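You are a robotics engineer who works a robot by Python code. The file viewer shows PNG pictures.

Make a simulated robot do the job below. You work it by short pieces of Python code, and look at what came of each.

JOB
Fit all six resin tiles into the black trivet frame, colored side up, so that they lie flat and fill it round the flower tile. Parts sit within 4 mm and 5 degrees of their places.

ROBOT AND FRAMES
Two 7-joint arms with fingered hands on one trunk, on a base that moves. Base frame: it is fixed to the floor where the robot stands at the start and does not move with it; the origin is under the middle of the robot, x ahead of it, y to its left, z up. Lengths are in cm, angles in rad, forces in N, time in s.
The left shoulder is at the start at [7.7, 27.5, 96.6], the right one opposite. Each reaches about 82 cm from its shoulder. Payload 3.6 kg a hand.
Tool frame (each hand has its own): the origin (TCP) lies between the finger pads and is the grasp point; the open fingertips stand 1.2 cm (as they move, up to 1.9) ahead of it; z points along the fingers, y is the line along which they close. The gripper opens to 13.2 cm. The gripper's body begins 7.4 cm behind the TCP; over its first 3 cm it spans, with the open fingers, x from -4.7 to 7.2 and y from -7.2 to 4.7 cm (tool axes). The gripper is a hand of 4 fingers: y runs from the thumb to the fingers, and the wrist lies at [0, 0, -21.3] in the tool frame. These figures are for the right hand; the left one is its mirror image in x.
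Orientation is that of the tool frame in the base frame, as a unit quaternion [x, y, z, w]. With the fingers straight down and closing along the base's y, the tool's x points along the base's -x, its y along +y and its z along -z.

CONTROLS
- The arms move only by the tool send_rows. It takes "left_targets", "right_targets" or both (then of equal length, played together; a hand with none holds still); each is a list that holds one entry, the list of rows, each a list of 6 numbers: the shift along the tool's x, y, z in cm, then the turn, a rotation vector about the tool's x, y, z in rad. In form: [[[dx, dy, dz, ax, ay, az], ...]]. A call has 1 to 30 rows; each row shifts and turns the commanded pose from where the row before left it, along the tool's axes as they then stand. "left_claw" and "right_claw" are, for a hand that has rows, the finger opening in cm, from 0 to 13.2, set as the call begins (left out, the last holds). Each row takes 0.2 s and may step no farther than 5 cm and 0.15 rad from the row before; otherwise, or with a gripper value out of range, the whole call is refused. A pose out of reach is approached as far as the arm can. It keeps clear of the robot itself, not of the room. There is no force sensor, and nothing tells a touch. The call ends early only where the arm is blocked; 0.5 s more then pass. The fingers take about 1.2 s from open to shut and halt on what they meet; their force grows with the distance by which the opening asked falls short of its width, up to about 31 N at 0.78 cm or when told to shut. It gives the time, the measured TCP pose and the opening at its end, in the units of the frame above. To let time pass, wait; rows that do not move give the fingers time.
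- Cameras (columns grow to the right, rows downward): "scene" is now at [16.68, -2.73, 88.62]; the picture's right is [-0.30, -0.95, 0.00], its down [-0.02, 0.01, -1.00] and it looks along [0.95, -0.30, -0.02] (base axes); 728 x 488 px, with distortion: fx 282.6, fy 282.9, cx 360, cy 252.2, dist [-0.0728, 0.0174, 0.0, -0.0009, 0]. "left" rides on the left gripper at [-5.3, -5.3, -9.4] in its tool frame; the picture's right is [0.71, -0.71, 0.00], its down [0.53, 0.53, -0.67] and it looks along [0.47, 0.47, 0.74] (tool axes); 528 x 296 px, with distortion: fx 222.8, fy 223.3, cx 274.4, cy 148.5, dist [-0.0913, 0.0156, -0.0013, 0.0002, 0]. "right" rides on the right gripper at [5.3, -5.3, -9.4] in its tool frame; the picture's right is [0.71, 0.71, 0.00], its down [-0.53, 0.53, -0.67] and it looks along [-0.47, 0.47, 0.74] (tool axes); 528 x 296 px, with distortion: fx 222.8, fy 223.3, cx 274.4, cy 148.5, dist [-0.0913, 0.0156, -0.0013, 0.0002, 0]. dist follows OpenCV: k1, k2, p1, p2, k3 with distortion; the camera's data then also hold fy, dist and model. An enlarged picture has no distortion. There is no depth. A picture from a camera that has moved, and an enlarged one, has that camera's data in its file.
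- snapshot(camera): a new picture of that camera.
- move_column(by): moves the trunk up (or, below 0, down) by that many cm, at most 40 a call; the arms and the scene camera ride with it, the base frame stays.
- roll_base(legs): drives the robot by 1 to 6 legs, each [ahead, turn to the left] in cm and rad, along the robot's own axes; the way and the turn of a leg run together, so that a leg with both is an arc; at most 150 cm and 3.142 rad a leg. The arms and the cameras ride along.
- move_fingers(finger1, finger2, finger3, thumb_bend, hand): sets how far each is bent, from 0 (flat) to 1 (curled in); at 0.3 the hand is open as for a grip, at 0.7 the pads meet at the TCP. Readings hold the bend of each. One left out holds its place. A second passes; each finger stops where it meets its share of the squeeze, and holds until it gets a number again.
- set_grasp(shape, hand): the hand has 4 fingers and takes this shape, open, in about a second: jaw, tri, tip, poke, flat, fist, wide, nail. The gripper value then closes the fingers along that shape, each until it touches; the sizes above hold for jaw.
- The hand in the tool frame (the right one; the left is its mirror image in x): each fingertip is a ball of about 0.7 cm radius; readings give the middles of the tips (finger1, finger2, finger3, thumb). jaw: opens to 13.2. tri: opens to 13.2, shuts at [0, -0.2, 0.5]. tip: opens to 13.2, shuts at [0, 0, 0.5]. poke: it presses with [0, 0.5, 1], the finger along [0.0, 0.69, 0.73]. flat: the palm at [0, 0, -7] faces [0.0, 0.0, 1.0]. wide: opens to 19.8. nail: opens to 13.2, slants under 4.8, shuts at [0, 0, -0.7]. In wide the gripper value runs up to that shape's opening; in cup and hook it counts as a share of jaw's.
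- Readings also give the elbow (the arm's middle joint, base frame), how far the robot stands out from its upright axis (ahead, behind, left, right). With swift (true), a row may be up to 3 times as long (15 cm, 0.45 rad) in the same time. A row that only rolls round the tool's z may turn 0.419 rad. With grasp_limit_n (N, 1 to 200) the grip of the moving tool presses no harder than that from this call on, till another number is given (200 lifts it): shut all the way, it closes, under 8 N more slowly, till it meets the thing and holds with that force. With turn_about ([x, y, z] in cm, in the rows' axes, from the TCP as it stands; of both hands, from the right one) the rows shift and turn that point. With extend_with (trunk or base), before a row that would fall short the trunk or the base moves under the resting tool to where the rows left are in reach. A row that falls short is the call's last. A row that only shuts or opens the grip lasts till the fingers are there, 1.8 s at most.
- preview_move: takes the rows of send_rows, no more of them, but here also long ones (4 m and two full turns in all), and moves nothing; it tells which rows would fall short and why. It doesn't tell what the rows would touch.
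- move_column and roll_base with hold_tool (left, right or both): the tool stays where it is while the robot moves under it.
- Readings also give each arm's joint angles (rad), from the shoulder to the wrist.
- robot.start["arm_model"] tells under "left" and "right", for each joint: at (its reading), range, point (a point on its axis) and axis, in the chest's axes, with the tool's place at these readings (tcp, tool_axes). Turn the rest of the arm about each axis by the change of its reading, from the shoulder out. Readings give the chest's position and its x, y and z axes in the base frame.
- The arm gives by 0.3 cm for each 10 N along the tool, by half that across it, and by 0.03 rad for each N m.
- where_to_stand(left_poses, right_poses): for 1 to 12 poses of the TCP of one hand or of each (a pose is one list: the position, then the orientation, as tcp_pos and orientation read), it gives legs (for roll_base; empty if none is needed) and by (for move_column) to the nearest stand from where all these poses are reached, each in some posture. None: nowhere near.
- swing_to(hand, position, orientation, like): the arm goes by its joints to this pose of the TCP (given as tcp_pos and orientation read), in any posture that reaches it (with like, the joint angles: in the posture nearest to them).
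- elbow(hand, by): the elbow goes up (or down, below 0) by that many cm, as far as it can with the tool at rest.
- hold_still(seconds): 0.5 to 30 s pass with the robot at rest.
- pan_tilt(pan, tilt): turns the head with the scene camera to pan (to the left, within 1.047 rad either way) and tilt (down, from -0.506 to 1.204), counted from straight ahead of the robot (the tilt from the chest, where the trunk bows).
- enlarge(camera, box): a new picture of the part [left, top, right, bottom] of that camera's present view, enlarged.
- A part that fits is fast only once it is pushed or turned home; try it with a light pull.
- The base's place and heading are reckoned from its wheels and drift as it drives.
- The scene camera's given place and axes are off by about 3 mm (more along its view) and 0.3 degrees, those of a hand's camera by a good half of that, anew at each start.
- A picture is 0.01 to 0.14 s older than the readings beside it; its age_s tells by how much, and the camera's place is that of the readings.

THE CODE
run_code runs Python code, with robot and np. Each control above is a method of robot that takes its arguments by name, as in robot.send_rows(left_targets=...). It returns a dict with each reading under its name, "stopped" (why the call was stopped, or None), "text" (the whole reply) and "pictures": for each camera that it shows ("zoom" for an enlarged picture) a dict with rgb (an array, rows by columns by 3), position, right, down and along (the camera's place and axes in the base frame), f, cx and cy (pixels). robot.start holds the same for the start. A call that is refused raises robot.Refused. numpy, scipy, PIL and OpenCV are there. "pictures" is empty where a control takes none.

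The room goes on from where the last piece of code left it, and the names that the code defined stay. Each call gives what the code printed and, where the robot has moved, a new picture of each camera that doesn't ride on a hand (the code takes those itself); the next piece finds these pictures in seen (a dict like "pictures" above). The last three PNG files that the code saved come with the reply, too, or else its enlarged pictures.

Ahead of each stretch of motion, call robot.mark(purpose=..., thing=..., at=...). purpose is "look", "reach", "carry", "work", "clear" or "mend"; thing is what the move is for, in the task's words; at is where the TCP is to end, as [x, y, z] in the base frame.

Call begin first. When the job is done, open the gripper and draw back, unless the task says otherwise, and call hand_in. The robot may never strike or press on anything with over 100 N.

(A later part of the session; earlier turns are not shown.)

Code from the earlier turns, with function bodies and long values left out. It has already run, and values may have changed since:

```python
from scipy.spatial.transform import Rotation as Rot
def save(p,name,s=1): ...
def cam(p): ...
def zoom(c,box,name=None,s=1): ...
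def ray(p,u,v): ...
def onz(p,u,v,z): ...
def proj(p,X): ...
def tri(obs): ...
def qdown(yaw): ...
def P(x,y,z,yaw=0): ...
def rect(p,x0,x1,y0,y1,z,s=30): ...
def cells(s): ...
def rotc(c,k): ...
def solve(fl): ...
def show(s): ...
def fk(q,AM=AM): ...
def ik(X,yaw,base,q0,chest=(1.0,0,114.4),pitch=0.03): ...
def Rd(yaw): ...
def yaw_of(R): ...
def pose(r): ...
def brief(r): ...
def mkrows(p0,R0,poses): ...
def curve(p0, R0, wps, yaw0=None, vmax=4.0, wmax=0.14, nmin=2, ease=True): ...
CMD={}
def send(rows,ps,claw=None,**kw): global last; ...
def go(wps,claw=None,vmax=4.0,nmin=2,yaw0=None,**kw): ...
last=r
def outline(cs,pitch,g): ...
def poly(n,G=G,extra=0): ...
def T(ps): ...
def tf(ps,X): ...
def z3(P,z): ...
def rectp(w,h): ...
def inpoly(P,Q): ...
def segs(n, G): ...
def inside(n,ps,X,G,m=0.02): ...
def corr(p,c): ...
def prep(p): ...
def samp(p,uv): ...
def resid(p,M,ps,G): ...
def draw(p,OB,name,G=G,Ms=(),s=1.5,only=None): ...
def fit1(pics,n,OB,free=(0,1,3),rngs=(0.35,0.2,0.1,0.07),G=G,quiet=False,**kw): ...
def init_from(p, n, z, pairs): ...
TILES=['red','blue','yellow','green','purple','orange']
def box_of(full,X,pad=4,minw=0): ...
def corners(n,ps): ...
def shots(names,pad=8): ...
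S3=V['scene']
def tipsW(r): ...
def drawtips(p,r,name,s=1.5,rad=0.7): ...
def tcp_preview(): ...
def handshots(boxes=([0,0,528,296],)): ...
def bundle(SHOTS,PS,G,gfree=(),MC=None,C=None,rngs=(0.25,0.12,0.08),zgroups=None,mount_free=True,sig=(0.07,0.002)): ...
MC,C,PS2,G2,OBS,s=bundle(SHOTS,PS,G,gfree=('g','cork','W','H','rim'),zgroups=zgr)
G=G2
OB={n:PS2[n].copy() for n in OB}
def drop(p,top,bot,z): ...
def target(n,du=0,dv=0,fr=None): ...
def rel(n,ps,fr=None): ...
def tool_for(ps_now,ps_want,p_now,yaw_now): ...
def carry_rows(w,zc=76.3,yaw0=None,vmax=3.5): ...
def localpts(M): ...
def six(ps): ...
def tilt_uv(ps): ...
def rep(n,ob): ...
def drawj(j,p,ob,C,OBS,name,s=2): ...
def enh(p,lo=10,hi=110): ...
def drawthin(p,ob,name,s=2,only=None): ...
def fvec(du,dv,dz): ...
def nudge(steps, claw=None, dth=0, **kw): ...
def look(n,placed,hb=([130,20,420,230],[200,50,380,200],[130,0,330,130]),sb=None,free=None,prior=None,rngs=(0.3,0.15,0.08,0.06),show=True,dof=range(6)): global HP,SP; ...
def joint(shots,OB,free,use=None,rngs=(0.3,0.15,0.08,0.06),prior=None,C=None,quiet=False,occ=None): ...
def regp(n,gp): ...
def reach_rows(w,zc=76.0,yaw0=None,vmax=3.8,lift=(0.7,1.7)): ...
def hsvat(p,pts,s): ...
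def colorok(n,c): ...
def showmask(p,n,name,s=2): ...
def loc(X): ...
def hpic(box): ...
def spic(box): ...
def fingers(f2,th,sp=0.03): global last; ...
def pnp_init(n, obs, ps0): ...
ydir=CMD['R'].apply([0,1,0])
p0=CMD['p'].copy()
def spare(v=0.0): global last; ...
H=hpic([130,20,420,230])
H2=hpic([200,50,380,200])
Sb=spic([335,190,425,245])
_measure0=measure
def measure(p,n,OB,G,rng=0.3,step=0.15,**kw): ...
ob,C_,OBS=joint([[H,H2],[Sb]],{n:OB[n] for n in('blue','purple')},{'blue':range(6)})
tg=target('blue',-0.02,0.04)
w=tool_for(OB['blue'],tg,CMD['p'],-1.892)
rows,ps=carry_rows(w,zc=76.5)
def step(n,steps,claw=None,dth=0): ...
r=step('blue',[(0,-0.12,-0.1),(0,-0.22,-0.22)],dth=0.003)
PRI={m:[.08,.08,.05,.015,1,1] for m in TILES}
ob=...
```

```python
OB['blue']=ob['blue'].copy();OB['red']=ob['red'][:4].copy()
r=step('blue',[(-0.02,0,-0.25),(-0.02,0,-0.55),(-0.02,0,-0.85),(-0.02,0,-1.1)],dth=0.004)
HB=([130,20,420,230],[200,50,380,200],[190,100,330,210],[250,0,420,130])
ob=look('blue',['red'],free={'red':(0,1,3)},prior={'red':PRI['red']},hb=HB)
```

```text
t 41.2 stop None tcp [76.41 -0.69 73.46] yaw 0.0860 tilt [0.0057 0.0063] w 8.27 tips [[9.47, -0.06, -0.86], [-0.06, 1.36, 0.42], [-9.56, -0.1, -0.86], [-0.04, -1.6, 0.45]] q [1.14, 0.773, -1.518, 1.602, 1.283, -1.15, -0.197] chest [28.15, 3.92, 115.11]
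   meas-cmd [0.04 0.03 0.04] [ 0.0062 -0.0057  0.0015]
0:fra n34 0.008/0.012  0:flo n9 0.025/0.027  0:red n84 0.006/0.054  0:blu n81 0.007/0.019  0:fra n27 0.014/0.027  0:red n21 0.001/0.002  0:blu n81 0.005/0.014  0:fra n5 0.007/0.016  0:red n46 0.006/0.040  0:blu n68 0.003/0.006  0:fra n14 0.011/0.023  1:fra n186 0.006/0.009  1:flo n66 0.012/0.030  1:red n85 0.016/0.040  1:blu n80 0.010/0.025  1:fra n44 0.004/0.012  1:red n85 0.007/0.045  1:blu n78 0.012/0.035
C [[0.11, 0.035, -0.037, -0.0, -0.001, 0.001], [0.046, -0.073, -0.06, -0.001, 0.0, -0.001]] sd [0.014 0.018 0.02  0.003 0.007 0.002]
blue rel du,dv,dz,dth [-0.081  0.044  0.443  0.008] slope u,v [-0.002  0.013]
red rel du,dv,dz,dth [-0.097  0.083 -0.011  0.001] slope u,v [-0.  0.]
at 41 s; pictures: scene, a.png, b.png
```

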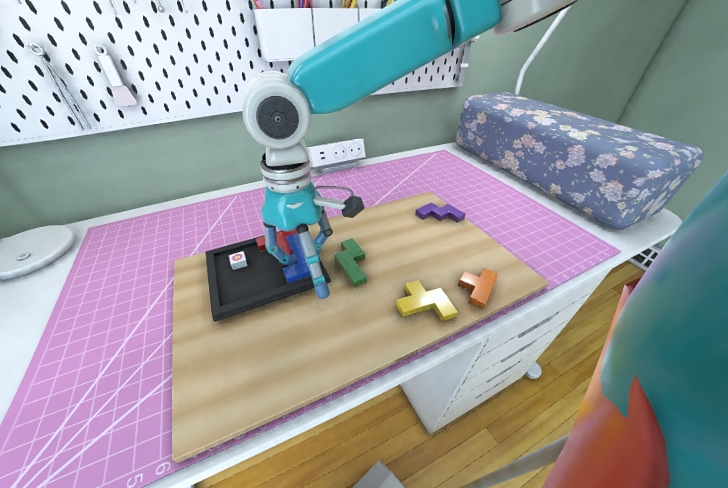

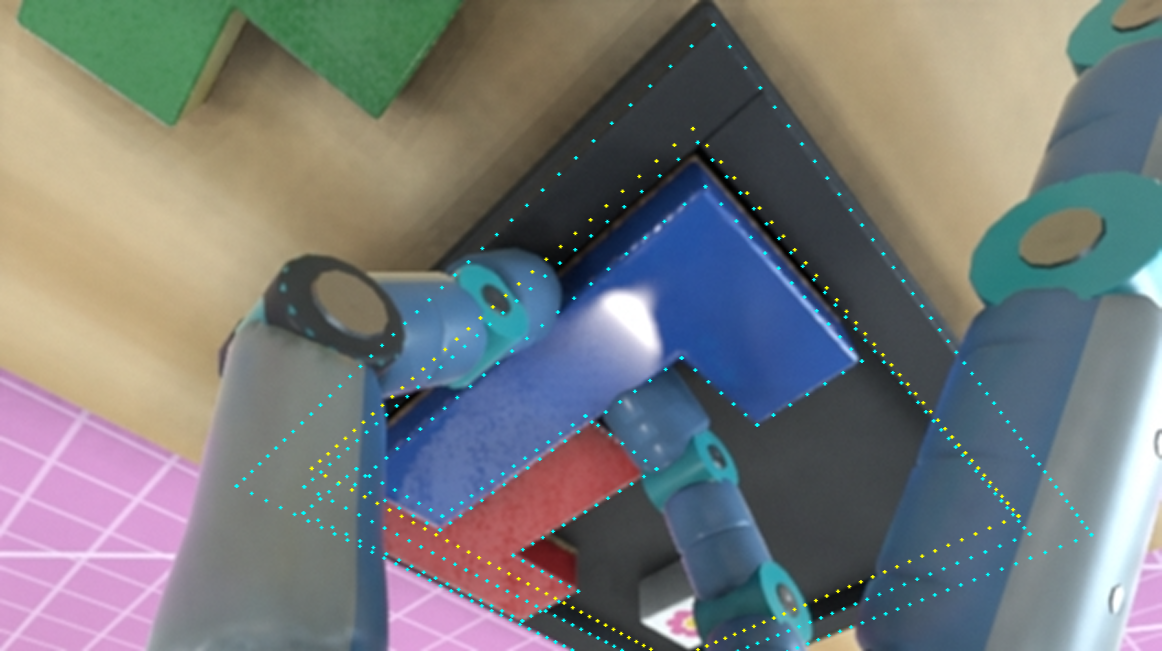

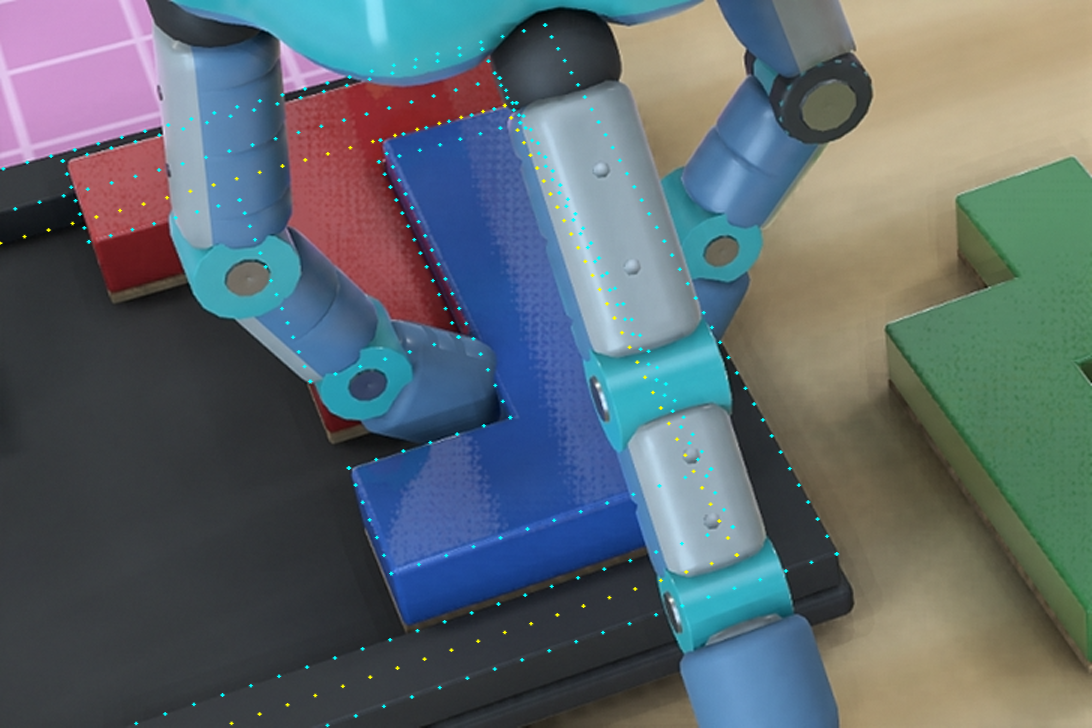

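```python
OB['blue']=ob['blue'].copy()
r=step('blue',[(0.05,-0.04,-0.03),(0.08,-0.07,-0.1)],dth=-0.003)
robot.mark(purpose='clear',thing='blue tile',at=[float(CMD['p'][0]),float(CMD['p'][1]),75.5])
r=nudge([(0,0,0)],claw=2.9);print(r['right_bend'])
OB['blue']=target('blue')
ob=look('blue',['red'],free={'red':(0,1,3)},prior={'red':PRI['red']},hb=HB)
```

```text
t 41.7 stop None tcp [76.32 -0.67 73.55] yaw 0.0840 tilt [0.0038 0.0042] w 8.25 tips [[9.47, -0.06, -0.86], [-0.06, 1.36, 0.42], [-9.56, -0.1, -0.86], [-0.04, -1.6, 0.45]] q [1.138, 0.775, -1.518, 1.606, 1.279, -1.15, -0.194] chest [28.15, 3.93, 115.11]
   meas-cmd [0.02 0.14 0.23] [ 0.0042 -0.0038  0.0025]
t 43.0 stop None tcp [76.3  -0.64 73.57] yaw 0.0840 tilt [0.0019 0.0021] w 2.88 tips [[9.45, 0.05, -0.78], [0.03, 1.79, 0.48], [-9.21, 0.01, -0.58], [-0.04, -1.98, 0.44]] q [1.138, 0.775, -1.52, 1.606, 1.279, -1.152, -0.194] chest [28.14, 3.93, 115.11]
   meas-cmd [-0.    0.17  0.25] [ 0.0021 -0.0019  0.0025]
[0.07, 0.63, 0.09, 0.6]
0:fra n9 0.033/0.102  0:flo n7 0.036/0.068  0:red n91 0.036/0.116  0:blu n52 0.010/0.015  0:fra n13 0.026/0.056  0:red n31 0.004/0.024  0:blu n54 0.006/0.015  0:fra n9 0.009/0.014  0:red n75 0.016/0.061  0:blu n47 0.005/0.010  0:fra n14 0.011/0.017  1:fra n184 0.006/0.010  1:flo n66 0.010/0.026  1:red n74 0.008/0.028  1:blu n54 0.013/0.017  1:fra n46 0.002/0.008  1:red n82 0.007/0.033  1:blu n56 0.012/0.026
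C [[-0.024, -0.016, 0.289, -0.0, -0.0, -0.001], [0.022, -0.016, -0.017, -0.0, -0.0, -0.0]] sd [0.014 0.019 0.021 0.004 0.009 0.003]
blue rel du,dv,dz,dth [-0.183  0.187 -0.217  0.026] slope u,v [-0.036  0.01 ]
red rel du,dv,dz,dth [-0.052  0.088 -0.011  0.002] slope u,v [-0.  0.]
at 43 s; pictures: scene, a.png, b.png
```

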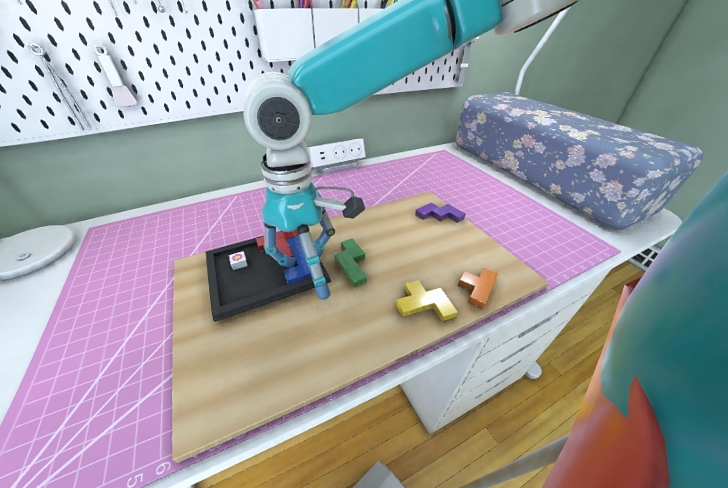

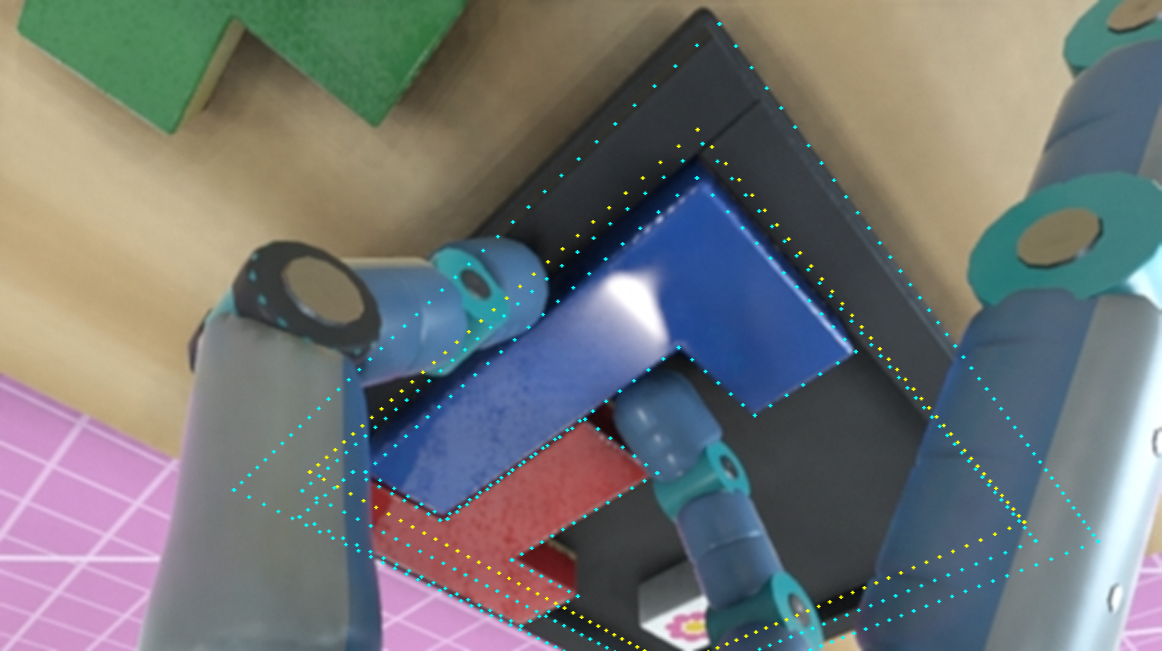

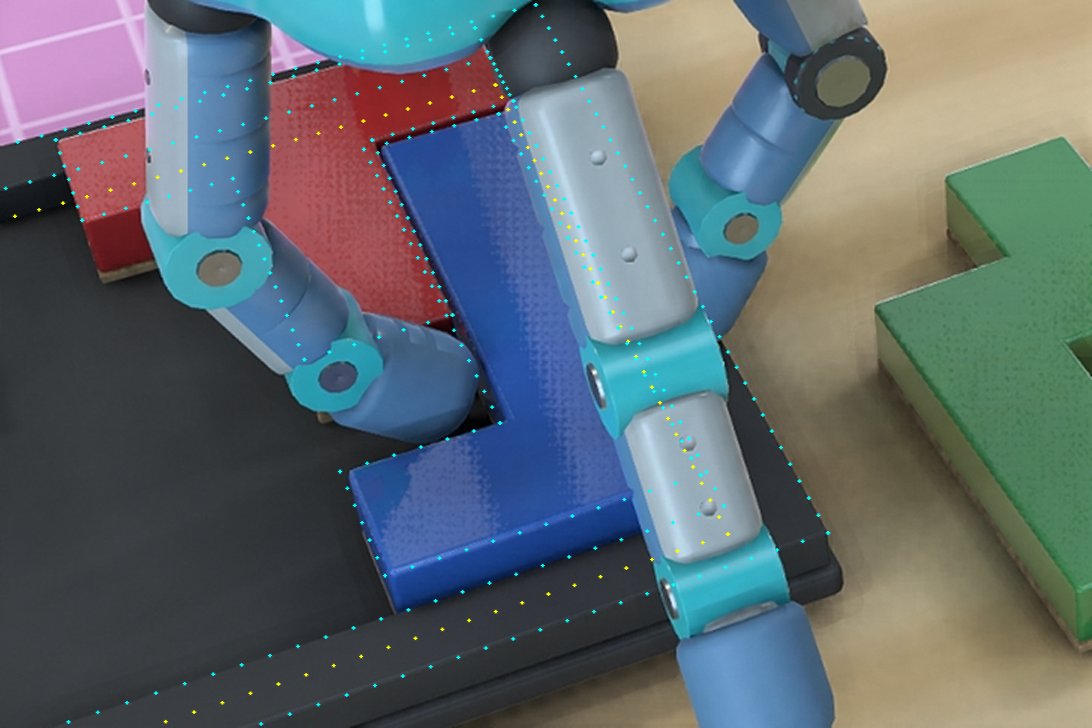

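```python
def clearance(n,w,half,others):
    yd=Rd(w[3]).apply([0,1,0])[:2];out={}
    for m in others:
        P=tf(OB[m],z3(poly(m,G),0))[:,:2] if m!='frame' else tf(OB[m],z3(rectp(17,14.6),0))[:,:2]
        Q=np.concatenate([np.linspace(P[i],P[(i+1)%len(P)],30) for i in range(len(P))])
        out[m]=round(min(np.linalg.norm(Q-(np.array(w[:2])+sg*yd*(half+e_)),axis=1).min() for sg in(-1,1) for e_ in(0.8,1.6))-0.9,2)
    return out
y=OB['yellow'];w=[y[0],y[1],73.7,y[3]-np.pi/2];print(w,clearance('yellow',w,4.25,['orange','green']))
r=nudge([(0,0,0.6),(0,0,1.5)])
rows,ps=reach_rows(w,lift=(0.8,),zc=76.0);print(len(rows),robot.preview_move(right_targets=[rows])['text'])
robot.mark(purpose='reach',thing='yellow tile',at=[float(y[0]),float(y[1]),72.2])
r=send(rows,ps,claw=8.5)
def survey(placed,name='b.png'):
    global SF
    SF=[spic([195,220,340,325]),spic([240,215,335,280]),spic([255,245,340,305]),spic([200,235,285,295]),spic([200,265,285,325])]
    fr={m:(0,1,3) for m in placed};fr['flower']=(0,1,3)
    ob,C_,OBS=joint([SF],{m:OB[m] for m in ['frame','flower']+placed},fr,rngs=(0.25,0.12,0.07,0.05))
    for m in fr: rep(m,ob)
    drawthin(corr(SF[0],C_[0]),ob,name,2,only=placed);return ob,C_,OBS
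ob,C_,OBS=survey(['red','blue'])
H=hpic([130,20,420,230]);H2=hpic([200,30,400,200]);Sb=spic([380,260,475,335])
oby,Cy,_=joint([[H,H2],[Sb]],{n:OB[n] for n in('yellow','orange','green')},{'yellow':(0,1,3)});print(oby['yellow'],OB['yellow'])
drawthin(corr(H,Cy[0]),oby,'a.png',2)
```

```text
[np.float64(62.74822278004151), np.float64(-14.542147682741836), 73.7, np.float64(-0.0631189917045385)] {'orange': np.float64(1.03), 'green': np.float64(5.64)}
t 43.9 stop None tcp [76.24 -0.63 74.94] yaw 0.0840 tilt [0.0038 0.0042] w 3.05 tips [[9.32, -0.01, -0.65], [0.07, 2.1, 0.45], [-9.21, 0.01, -0.58], [-0.04, -2.05, 0.54]] q [1.157, 0.796, -1.506, 1.642, 1.295, -1.175, -0.183] chest [28.16, 3.92, 115.11]
   meas-cmd [-0.06  0.18  0.12] [ 0.0042 -0.0038  0.0025]
8 every row is in reach
right fingertips at the last pose, as now bent (base frame): [[53.5, -13.9, 74.5], [62.9, -12.4, 73.3], [71.9, -15.1, 74.4], [62.6, -16.6, 73.3]]
t 45.9 stop None tcp [ 62.78 -14.47  73.84] yaw -0.0640 tilt [0.0001 0.002 ] w 8.46 tips [[9.24, 0.01, -0.65], [0.02, 4.9, 0.61], [-9.21, 0.01, -0.58], [0.06, -4.9, 0.41]] q [0.913, 1.197, -1.602, 2.264, 0.916, -1.126, 0.255] chest [28.13, 3.91, 115.1]
   meas-cmd [0.03 0.07 0.14] [ 0.002  -0.0001 -0.0009]
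0:fra n218 0.004/0.009  0:flo n65 0.008/0.014  0:red n152 0.015/0.021  0:blu n122 0.007/0.016  0:fra n66 0.003/0.005  0:flo n22 0.014/0.034  0:red n159 0.008/0.029  0:blu n116 0.003/0.020  0:fra n59 0.006/0.009  0:red n66 0.028/0.037  0:blu n89 0.005/0.027  0:fra n106 0.006/0.011  0:flo n64 0.003/0.022  0:red n60 0.028/0.036  0:blu n6 0.004/0.012  0:fra n105 0.006/0.010  0:flo n16 0.011/0.013  0:blu n6 0.007/0.016
C [[0.039, -0.043, -0.001, -0.001, -0.0, -0.0]] sd [0.009 0.006 0.002 0.01  0.007 0.001]
red rel du,dv,dz,dth [-0.046  0.067 -0.011  0.001] slope u,v [-0.  0.]
blue rel du,dv,dz,dth [-0.055 -0.022 -0.     0.005] slope u,v [-0.  0.]
flower rel du,dv,dz,dth [-0.001 -0.031 -0.    -0.001] slope u,v [-0.  0.]
0:yel n82 0.007/0.019  0:ora n27 0.018/0.044  0:gre n93 0.021/0.101  0:yel n82 0.010/0.018  0:ora n5 0.003/0.034  0:gre n10 0.021/0.029  1:yel n137 0.008/0.018  1:ora n61 0.014/0.026
C [[-0.056, 0.084, 0.01, -0.001, -0.001, -0.0], [0.027, -0.005, -0.009, -0.0, 0.001, -0.001]] sd [0.014 0.017 0.002]
[ 62.74064004 -14.57286178  71.91537483   1.50952124   0.
   0.        ] [ 62.74822278 -14.54214768  71.91537483   1.50767734]
at 46 s; pictures: scene, b.png, a.png
```

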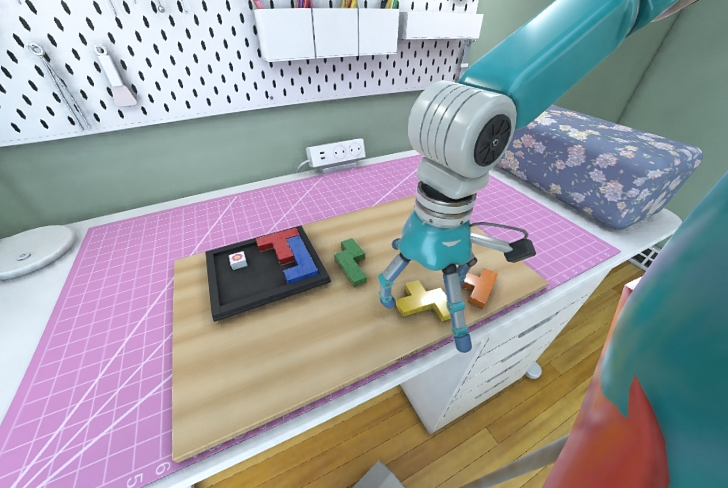

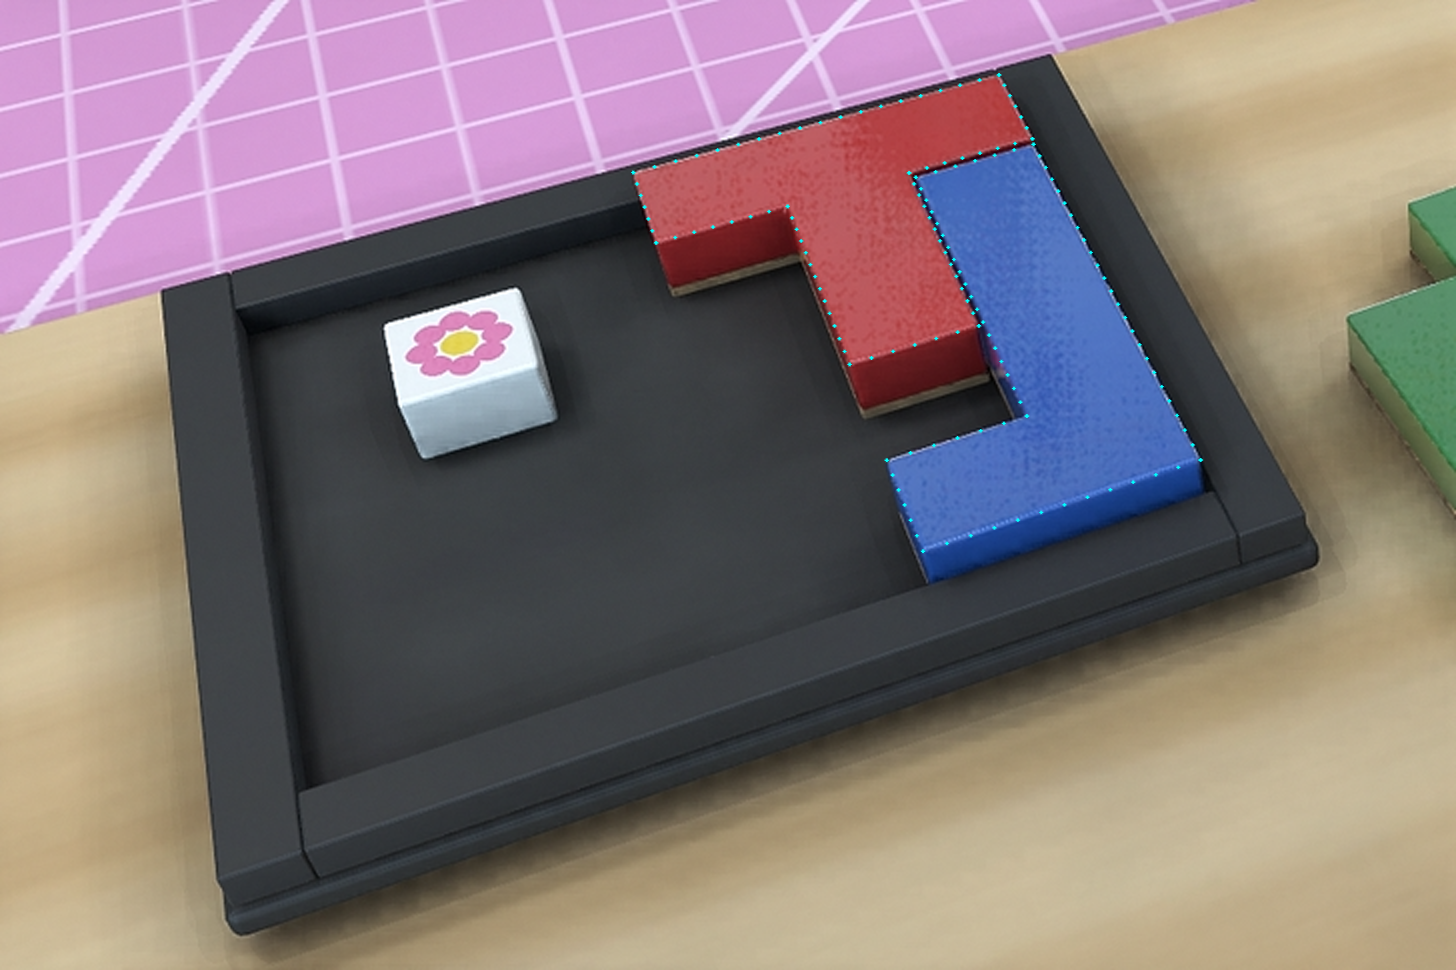

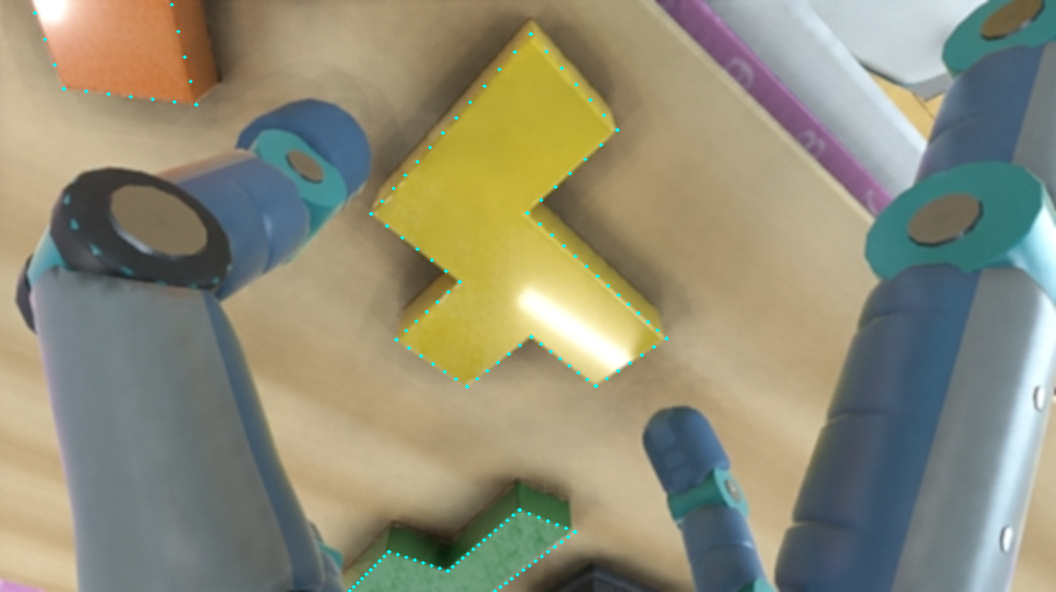

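```python
for m in('red','blue'): OB[m]=ob[m][:4].copy()
OB['flower']=ob['flower'][:4].copy();OB['yellow']=oby['yellow'][:4].copy()
print(tcp_preview().mean(0), tcp_preview()[[1,3]].mean(0))
CMD['p']=np.array([62.76,-14.48,73.80])
y=OB['yellow']
r=go([(y[0],y[1],72.2,y[3]-np.pi/2)],vmax=0.8)
def grip(n,others):
    global H,H2,Sb
    r=send([[0]*6],[(CMD['p'],CMD['R'])],claw=0,grasp_limit_n=20);print(r['right_bend'])
    r=spare()
    H=hpic([130,0,420,230]);H2=hpic([200,30,400,200]);Sb=spic(box_of(corr(S3,MC['scene']),corners(n,OB[n]),22))
    ob,C_,OBS=joint([[H,H2],[Sb]],{m:OB[m] for m in [n]+others},{n:range(6)},rngs=(0.4,0.2,0.1,0.06))
    print(ob[n].round(3),tilt_uv(ob[n]).round(3),'was',OB[n].round(3));drawthin(corr(H,C_[0]),ob,'a.png',2);drawthin(corr(Sb,C_[1]),ob,'b.png',1.5)
    return ob
ob=grip('yellow',['orange','green'])
```

```text
[ 62.75 -14.5   73.85] [ 62.8 -14.5  73.3]
t 46.7 stop None tcp [ 62.75 -14.67  72.23] yaw -0.0620 tilt [ 0.0019 -0.0021] w 8.46 tips [[8.94, 0.0, -0.33], [0.02, 4.9, 0.61], [-9.21, 0.01, -0.58], [0.06, -4.9, 0.41]] q [0.887, 1.173, -1.611, 2.224, 0.888, -1.107, 0.248] chest [28.13, 3.91, 115.11]
   meas-cmd [ 0.01 -0.1   0.03] [-0.0021 -0.0019 -0.0007]
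t 48.2 stop None tcp [ 62.77 -14.68  72.24] yaw -0.0640 tilt [ 0.002  -0.0001] w 6.48 tips [[8.93, 0.03, -0.31], [0.05, 3.91, 0.52], [-8.78, 0.02, -0.28], [-0.04, -3.91, 0.47]] q [0.887, 1.175, -1.611, 2.224, 0.887, -1.107, 0.248] chest [28.14, 3.92, 115.1]
   meas-cmd [ 0.03 -0.11  0.04] [-0.0001 -0.002  -0.0028]
[0.13, 0.5, 0.14, 0.5]
t 49.2 stop None tcp [ 62.76 -14.67  72.24] yaw -0.0640 tilt [ 0.002  -0.0001] w 8.9 tips [[9.62, -0.04, -0.98], [0.05, 3.91, 0.52], [-9.64, -0.01, -0.9], [-0.04, -3.91, 0.47]] q [0.887, 1.173, -1.611, 2.224, 0.887, -1.107, 0.248] chest [28.14, 3.92, 115.1]
   bend [0.07, 0.5, 0.05, 0.5] fingers
0:yel n83 0.006/0.023  0:ora n61 0.013/0.028  0:gre n42 0.016/0.071  0:yel n81 0.006/0.015  1:yel n129 0.006/0.014  1:ora n89 0.008/0.032  1:gre n7 0.012/0.035
C [[0.118, -0.016, -0.018, -0.0, 0.001, 0.001], [0.001, -0.001, 0.003, 0.0, 0.001, 0.001]] sd [0.023 0.019 0.031 0.003 0.004 0.004]
[ 6.2745e+01 -1.4560e+01  7.1966e+01  1.5080e+00  4.0000e-03 -3.0000e-03] [0.002 0.005] was [ 62.741 -14.573  71.915   1.51 ]
at 49 s; pictures: scene, a.png, b.png
```

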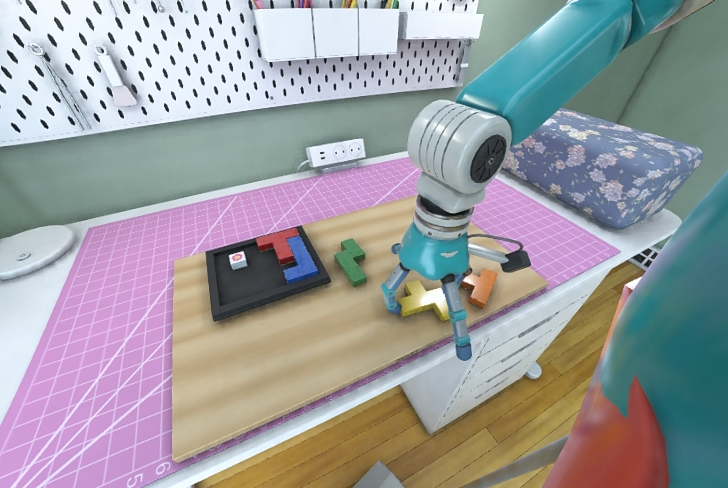

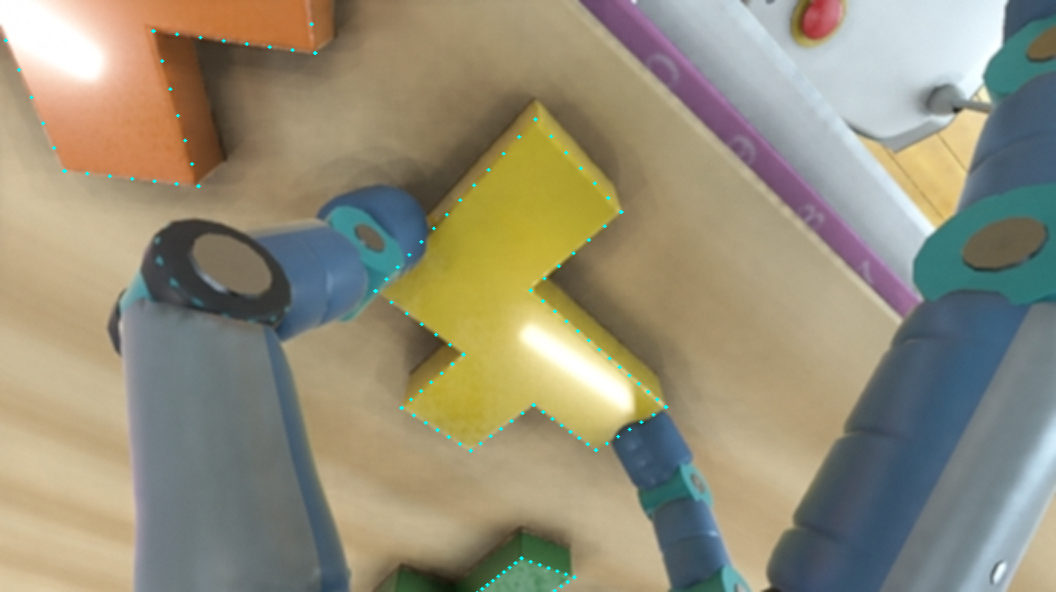

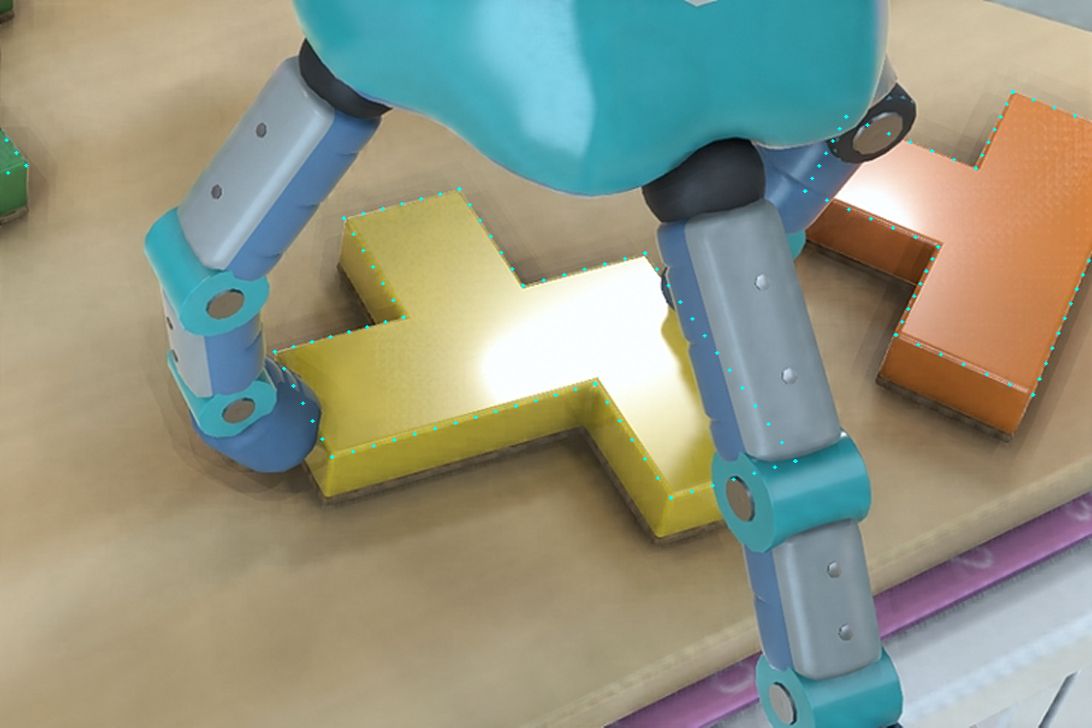

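```python
OB['yellow']=ob['yellow'][:4].copy()
CMD['p']=np.array([62.76,-14.62,72.22]);CMD['R']=Rot.from_rotvec([0,-0.001,0])*Rd(-0.063)
tg=target('yellow',-0.14,0.03);tg[2]+=1.65
w=tool_for(OB['yellow'],tg,CMD['p'],-0.063);print(tg,w)
robot.mark(purpose='carry',thing='yellow tile',at=[float(w[0]),float(w[1]),float(w[2]-1.3)])
rows,ps=carry_rows(w,zc=76.6);print(len(rows),robot.preview_move(right_targets=[rows])['text'])
r=send(rows,ps)
OB['yellow']=tg.copy()
HB=([130,0,420,230],[200,30,400,200],[190,100,330,210],[250,0,420,130],[140,0,300,120])
ob=look('yellow',['red','blue'],hb=HB)
```

```text
[7.58513768e+01 4.11047902e+00 7.47413446e+01 6.88827122e-02] [75.793687    4.08738158 74.99544017 -1.50185886]
17 every row is in reach
right fingertips at the last pose, as now bent (base frame): [[75.1, 13.7, 76.0], [79.6, 4.5, 74.5], [76.4, -5.4, 75.8], [71.9, 3.9, 74.5]]
t 52.9 stop None tcp [75.82  4.1  74.95] yaw -1.5015 tilt [-0.0003  0.0085] w 8.89 tips [[9.62, -0.04, -0.98], [0.05, 3.91, 0.52], [-9.76, 0.05, -0.98], [-0.04, -3.91, 0.47]] q [1.065, 0.641, -1.306, 1.541, 1.197, -1.34, 1.384] chest [28.17, 3.94, 114.87]
   meas-cmd [ 0.03  0.01 -0.05] [0.0085 0.0003 0.0004]
0:fra n99 0.036/0.050  0:flo n72 0.029/0.035  0:red n75 0.019/0.030  0:blu n80 0.009/0.017  0:yel n82 0.006/0.014  0:fra n73 0.020/0.024  0:flo n72 0.016/0.025  0:red n45 0.010/0.022  0:blu n71 0.013/0.020  0:yel n84 0.004/0.012  0:fra n36 0.006/0.008  0:red n59 0.014/0.024  0:blu n80 0.007/0.022  0:yel n68 0.006/0.011  0:fra n42 0.014/0.031  0:flo n53 0.013/0.024  0:yel n22 0.002/0.010  0:fra n13 0.013/0.019  0:yel n19 0.003/0.012  1:fra n191 0.008/0.013  1:flo n66 0.005/0.010  1:red n61 0.012/0.015  1:blu n122 0.006/0.029  1:yel n136 0.009/0.016  1:fra n82 0.010/0.019  1:flo n66 0.010/0.034  1:red n29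 0.005/0.016  1:blu n122 0.005/0.034  1:yel n136 0.007/0.018
C [[-0.13, 0.02, 0.005, 0.003, 0.002, 0.002], [0.048, 0.004, -0.002, -0.0, -0.0, 0.0]] sd [0.012 0.007 0.013 0.002 0.003 0.003]
yellow rel du,dv,dz,dth [-0.218 -0.084  1.71   0.002] slope u,v [-0.011  0.004]
at 53 s; pictures: scene, a.png, b.png
```

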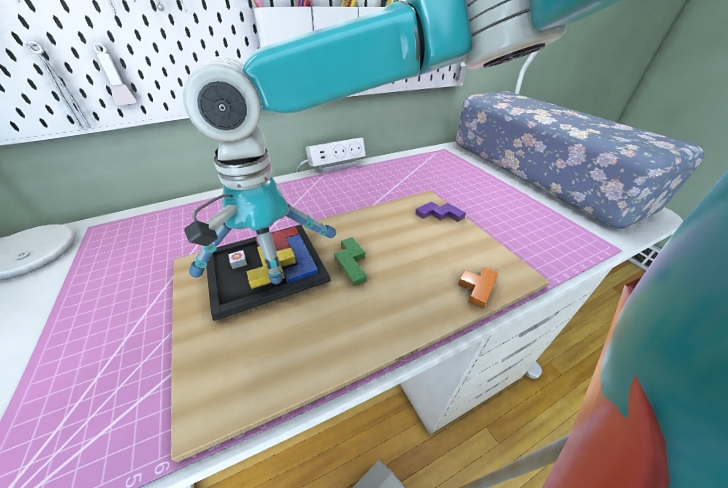

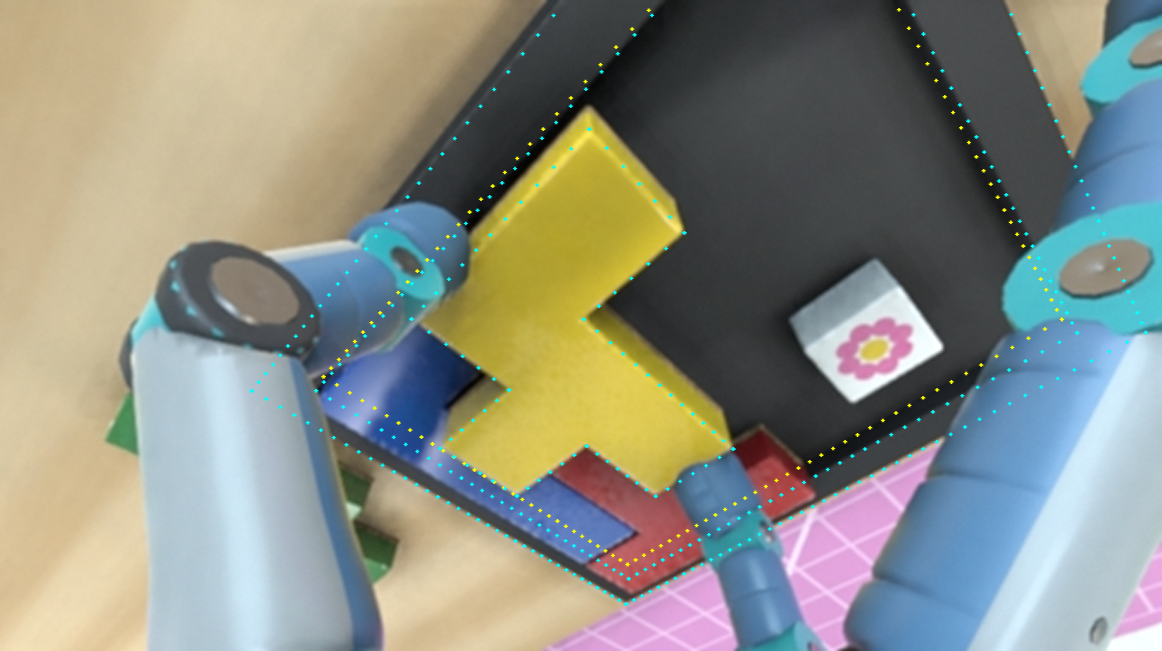

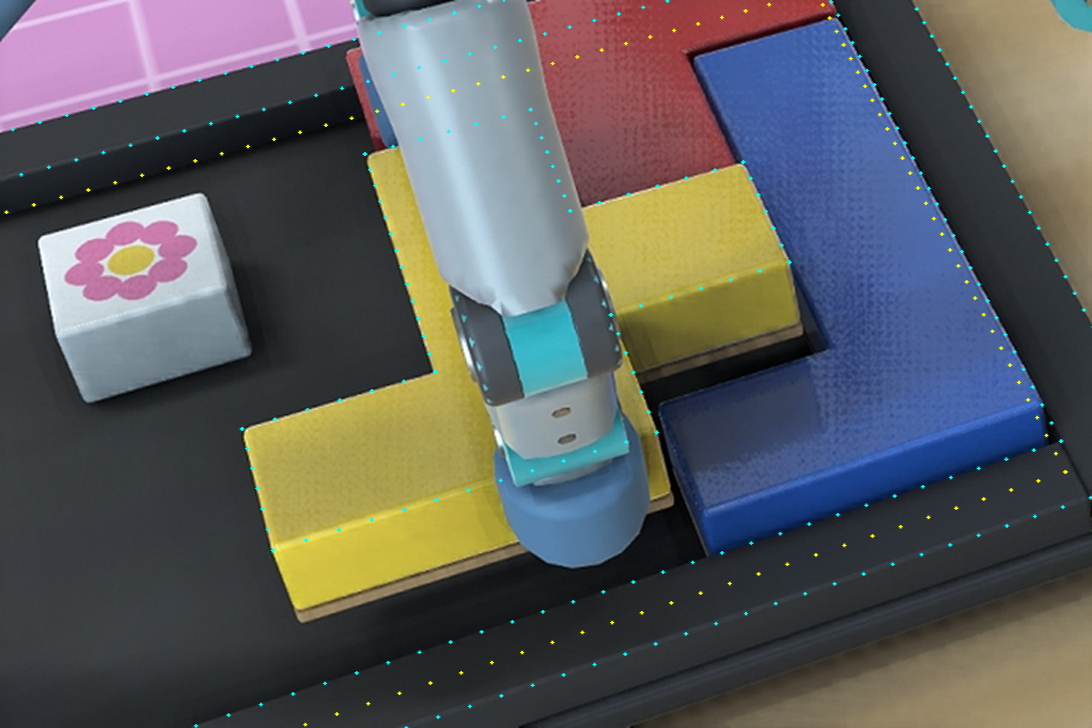

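```python
OB['yellow']=ob['yellow'].copy()
r=step('yellow',[(0.04,0.07,-0.1),(0.07,0.11,-0.24)])
ob=look('yellow',['red','blue'],hb=HB,show=False)
```

```text
t 53.5 stop None tcp [75.95  4.06 74.83] yaw -1.4986 tilt [-0.0003  0.0085] w 8.89 tips [[9.62, -0.04, -0.98], [0.05, 3.91, 0.52], [-9.71, 0.05, -1.07], [-0.04, -3.91, 0.47]] q [1.061, 0.639, -1.306, 1.531, 1.197, -1.337, 1.374] chest [28.17, 3.93, 114.87]
   meas-cmd [0.04 0.03 0.07] [0.0085 0.0003 0.0032]
0:fra n100 0.036/0.050  0:flo n72 0.029/0.038  0:red n76 0.022/0.031  0:blu n78 0.011/0.019  0:yel n80 0.005/0.009  0:fra n67 0.019/0.025  0:flo n72 0.018/0.024  0:red n45 0.008/0.021  0:blu n63 0.010/0.018  0:yel n83 0.004/0.009  0:fra n35 0.003/0.004  0:red n55 0.014/0.024  0:blu n75 0.007/0.021  0:yel n68 0.004/0.012  0:fra n41 0.013/0.027  0:flo n53 0.016/0.027  0:yel n22 0.002/0.005  0:fra n13 0.013/0.015  0:yel n19 0.003/0.008  1:fra n188 0.007/0.014  1:flo n66 0.005/0.010  1:red n63 0.014/0.016  1:blu n119 0.007/0.023  1:yel n136 0.010/0.017  1:fra n82 0.008/0.020  1:flo n65 0.011/0.027  1:red n29 0.004/0.015  1:blu n114 0.006/0.038  1:yel n136 0.008/0.021
C [[-0.218, -0.037, -0.012, 0.002, 0.001, 0.0], [0.027, -0.017, -0.002, -0.001, -0.0, -0.0]] sd [0.012 0.007 0.013 0.002 0.003 0.003]
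yellow rel du,dv,dz,dth [-0.146  0.052  1.48   0.003] slope u,v [-0.007  0.004]
at 54 s; pictures: scene, 212_zoom.png, 213_zoom.png, 214_zoom.png
```

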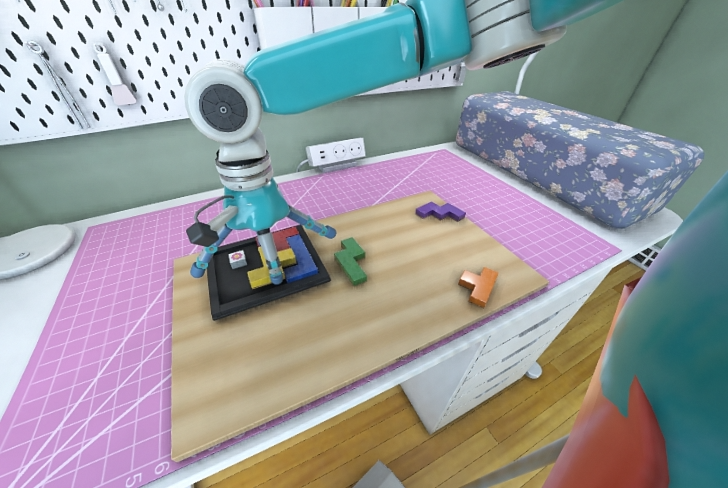

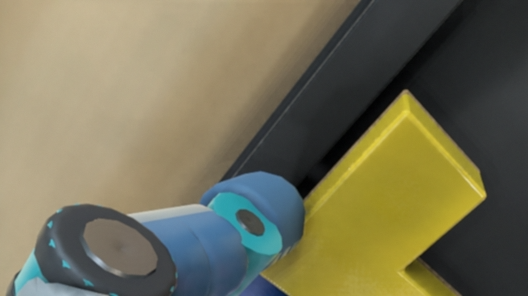

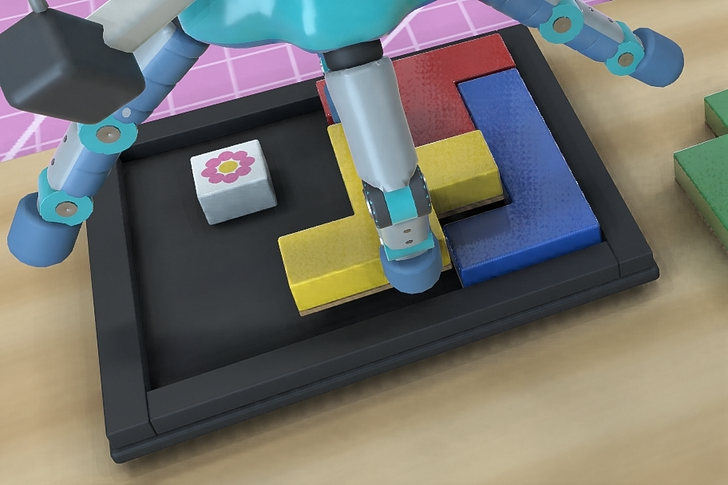

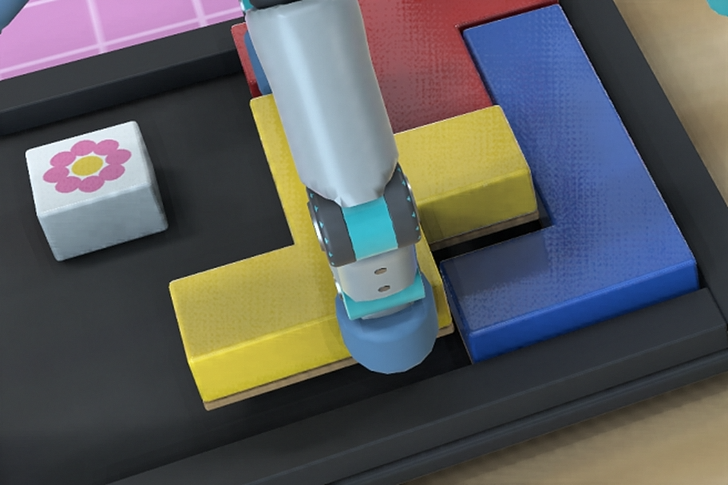

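```python
OB['yellow']=ob['yellow'].copy()
r=step('yellow',[(0,-0.02,-0.3),(0,-0.02,-0.6),(0.03,-0.03,-0.9),(0.11,-0.05,-1.08),(0.19,-0.07,-1.15)],dth=-0.002)
ob=look('yellow',['red','blue'],hb=HB,free={'red':(0,1,3),'blue':(0,1,3)},prior={m:PRI[m] for m in('red','blue')})
```

```text
t 55.0 stop None tcp [75.9   3.95 73.59] yaw -1.5015 tilt [-0.0002  0.0057] w 8.89 tips [[9.62, -0.04, -0.98], [0.05, 3.91, 0.52], [-9.71, 0.05, -1.07], [-0.04, -3.91, 0.47]] q [1.044, 0.63, -1.314, 1.513, 1.182, -1.318, 1.367] chest [28.17, 3.93, 114.87]
   meas-cmd [ 0.05  0.12 -0.02] [0.0057 0.0002 0.0024]
0:fra n67 0.031/0.037  0:flo n72 0.018/0.021  0:red n80 0.007/0.026  0:blu n68 0.007/0.014  0:yel n80 0.004/0.010  0:fra n37 0.010/0.014  0:flo n72 0.013/0.019  0:red n32 0.004/0.007  0:blu n39 0.005/0.007  0:yel n80 0.003/0.008  0:fra n23 0.005/0.008  0:red n39 0.006/0.044  0:blu n57 0.003/0.011  0:yel n65 0.003/0.011  0:fra n17 0.012/0.031  0:flo n40 0.004/0.014  0:yel n22 0.003/0.007  0:fra n5 0.045/0.047  0:yel n19 0.003/0.010  1:fra n135 0.006/0.012  1:flo n66 0.006/0.010  1:red n65 0.008/0.017  1:blu n119 0.006/0.026  1:yel n104 0.010/0.019  1:fra n67 0.008/0.015  1:flo n64 0.010/0.031  1:red n35 0.005/0.033  1:blu n96 0.006/0.034  1:yel n105 0.008/0.028
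C [[-0.103, -0.017, 0.036, 0.0, -0.0, -0.0], [0.006, -0.035, -0.012, -0.001, 0.0, -0.001]] sd [0.014 0.007 0.014 0.002 0.003 0.003]
yellow rel du,dv,dz,dth [-0.017  0.025  0.268  0.001] slope u,v [-0.006  0.003]
red rel du,dv,dz,dth [-0.041  0.283 -0.011  0.001] slope u,v [-0.  0.]
blue rel du,dv,dz,dth [-0.048 -0.006 -0.     0.004] slope u,v [-0.  0.]
at 55 s; pictures: scene, a.png, b.png
```

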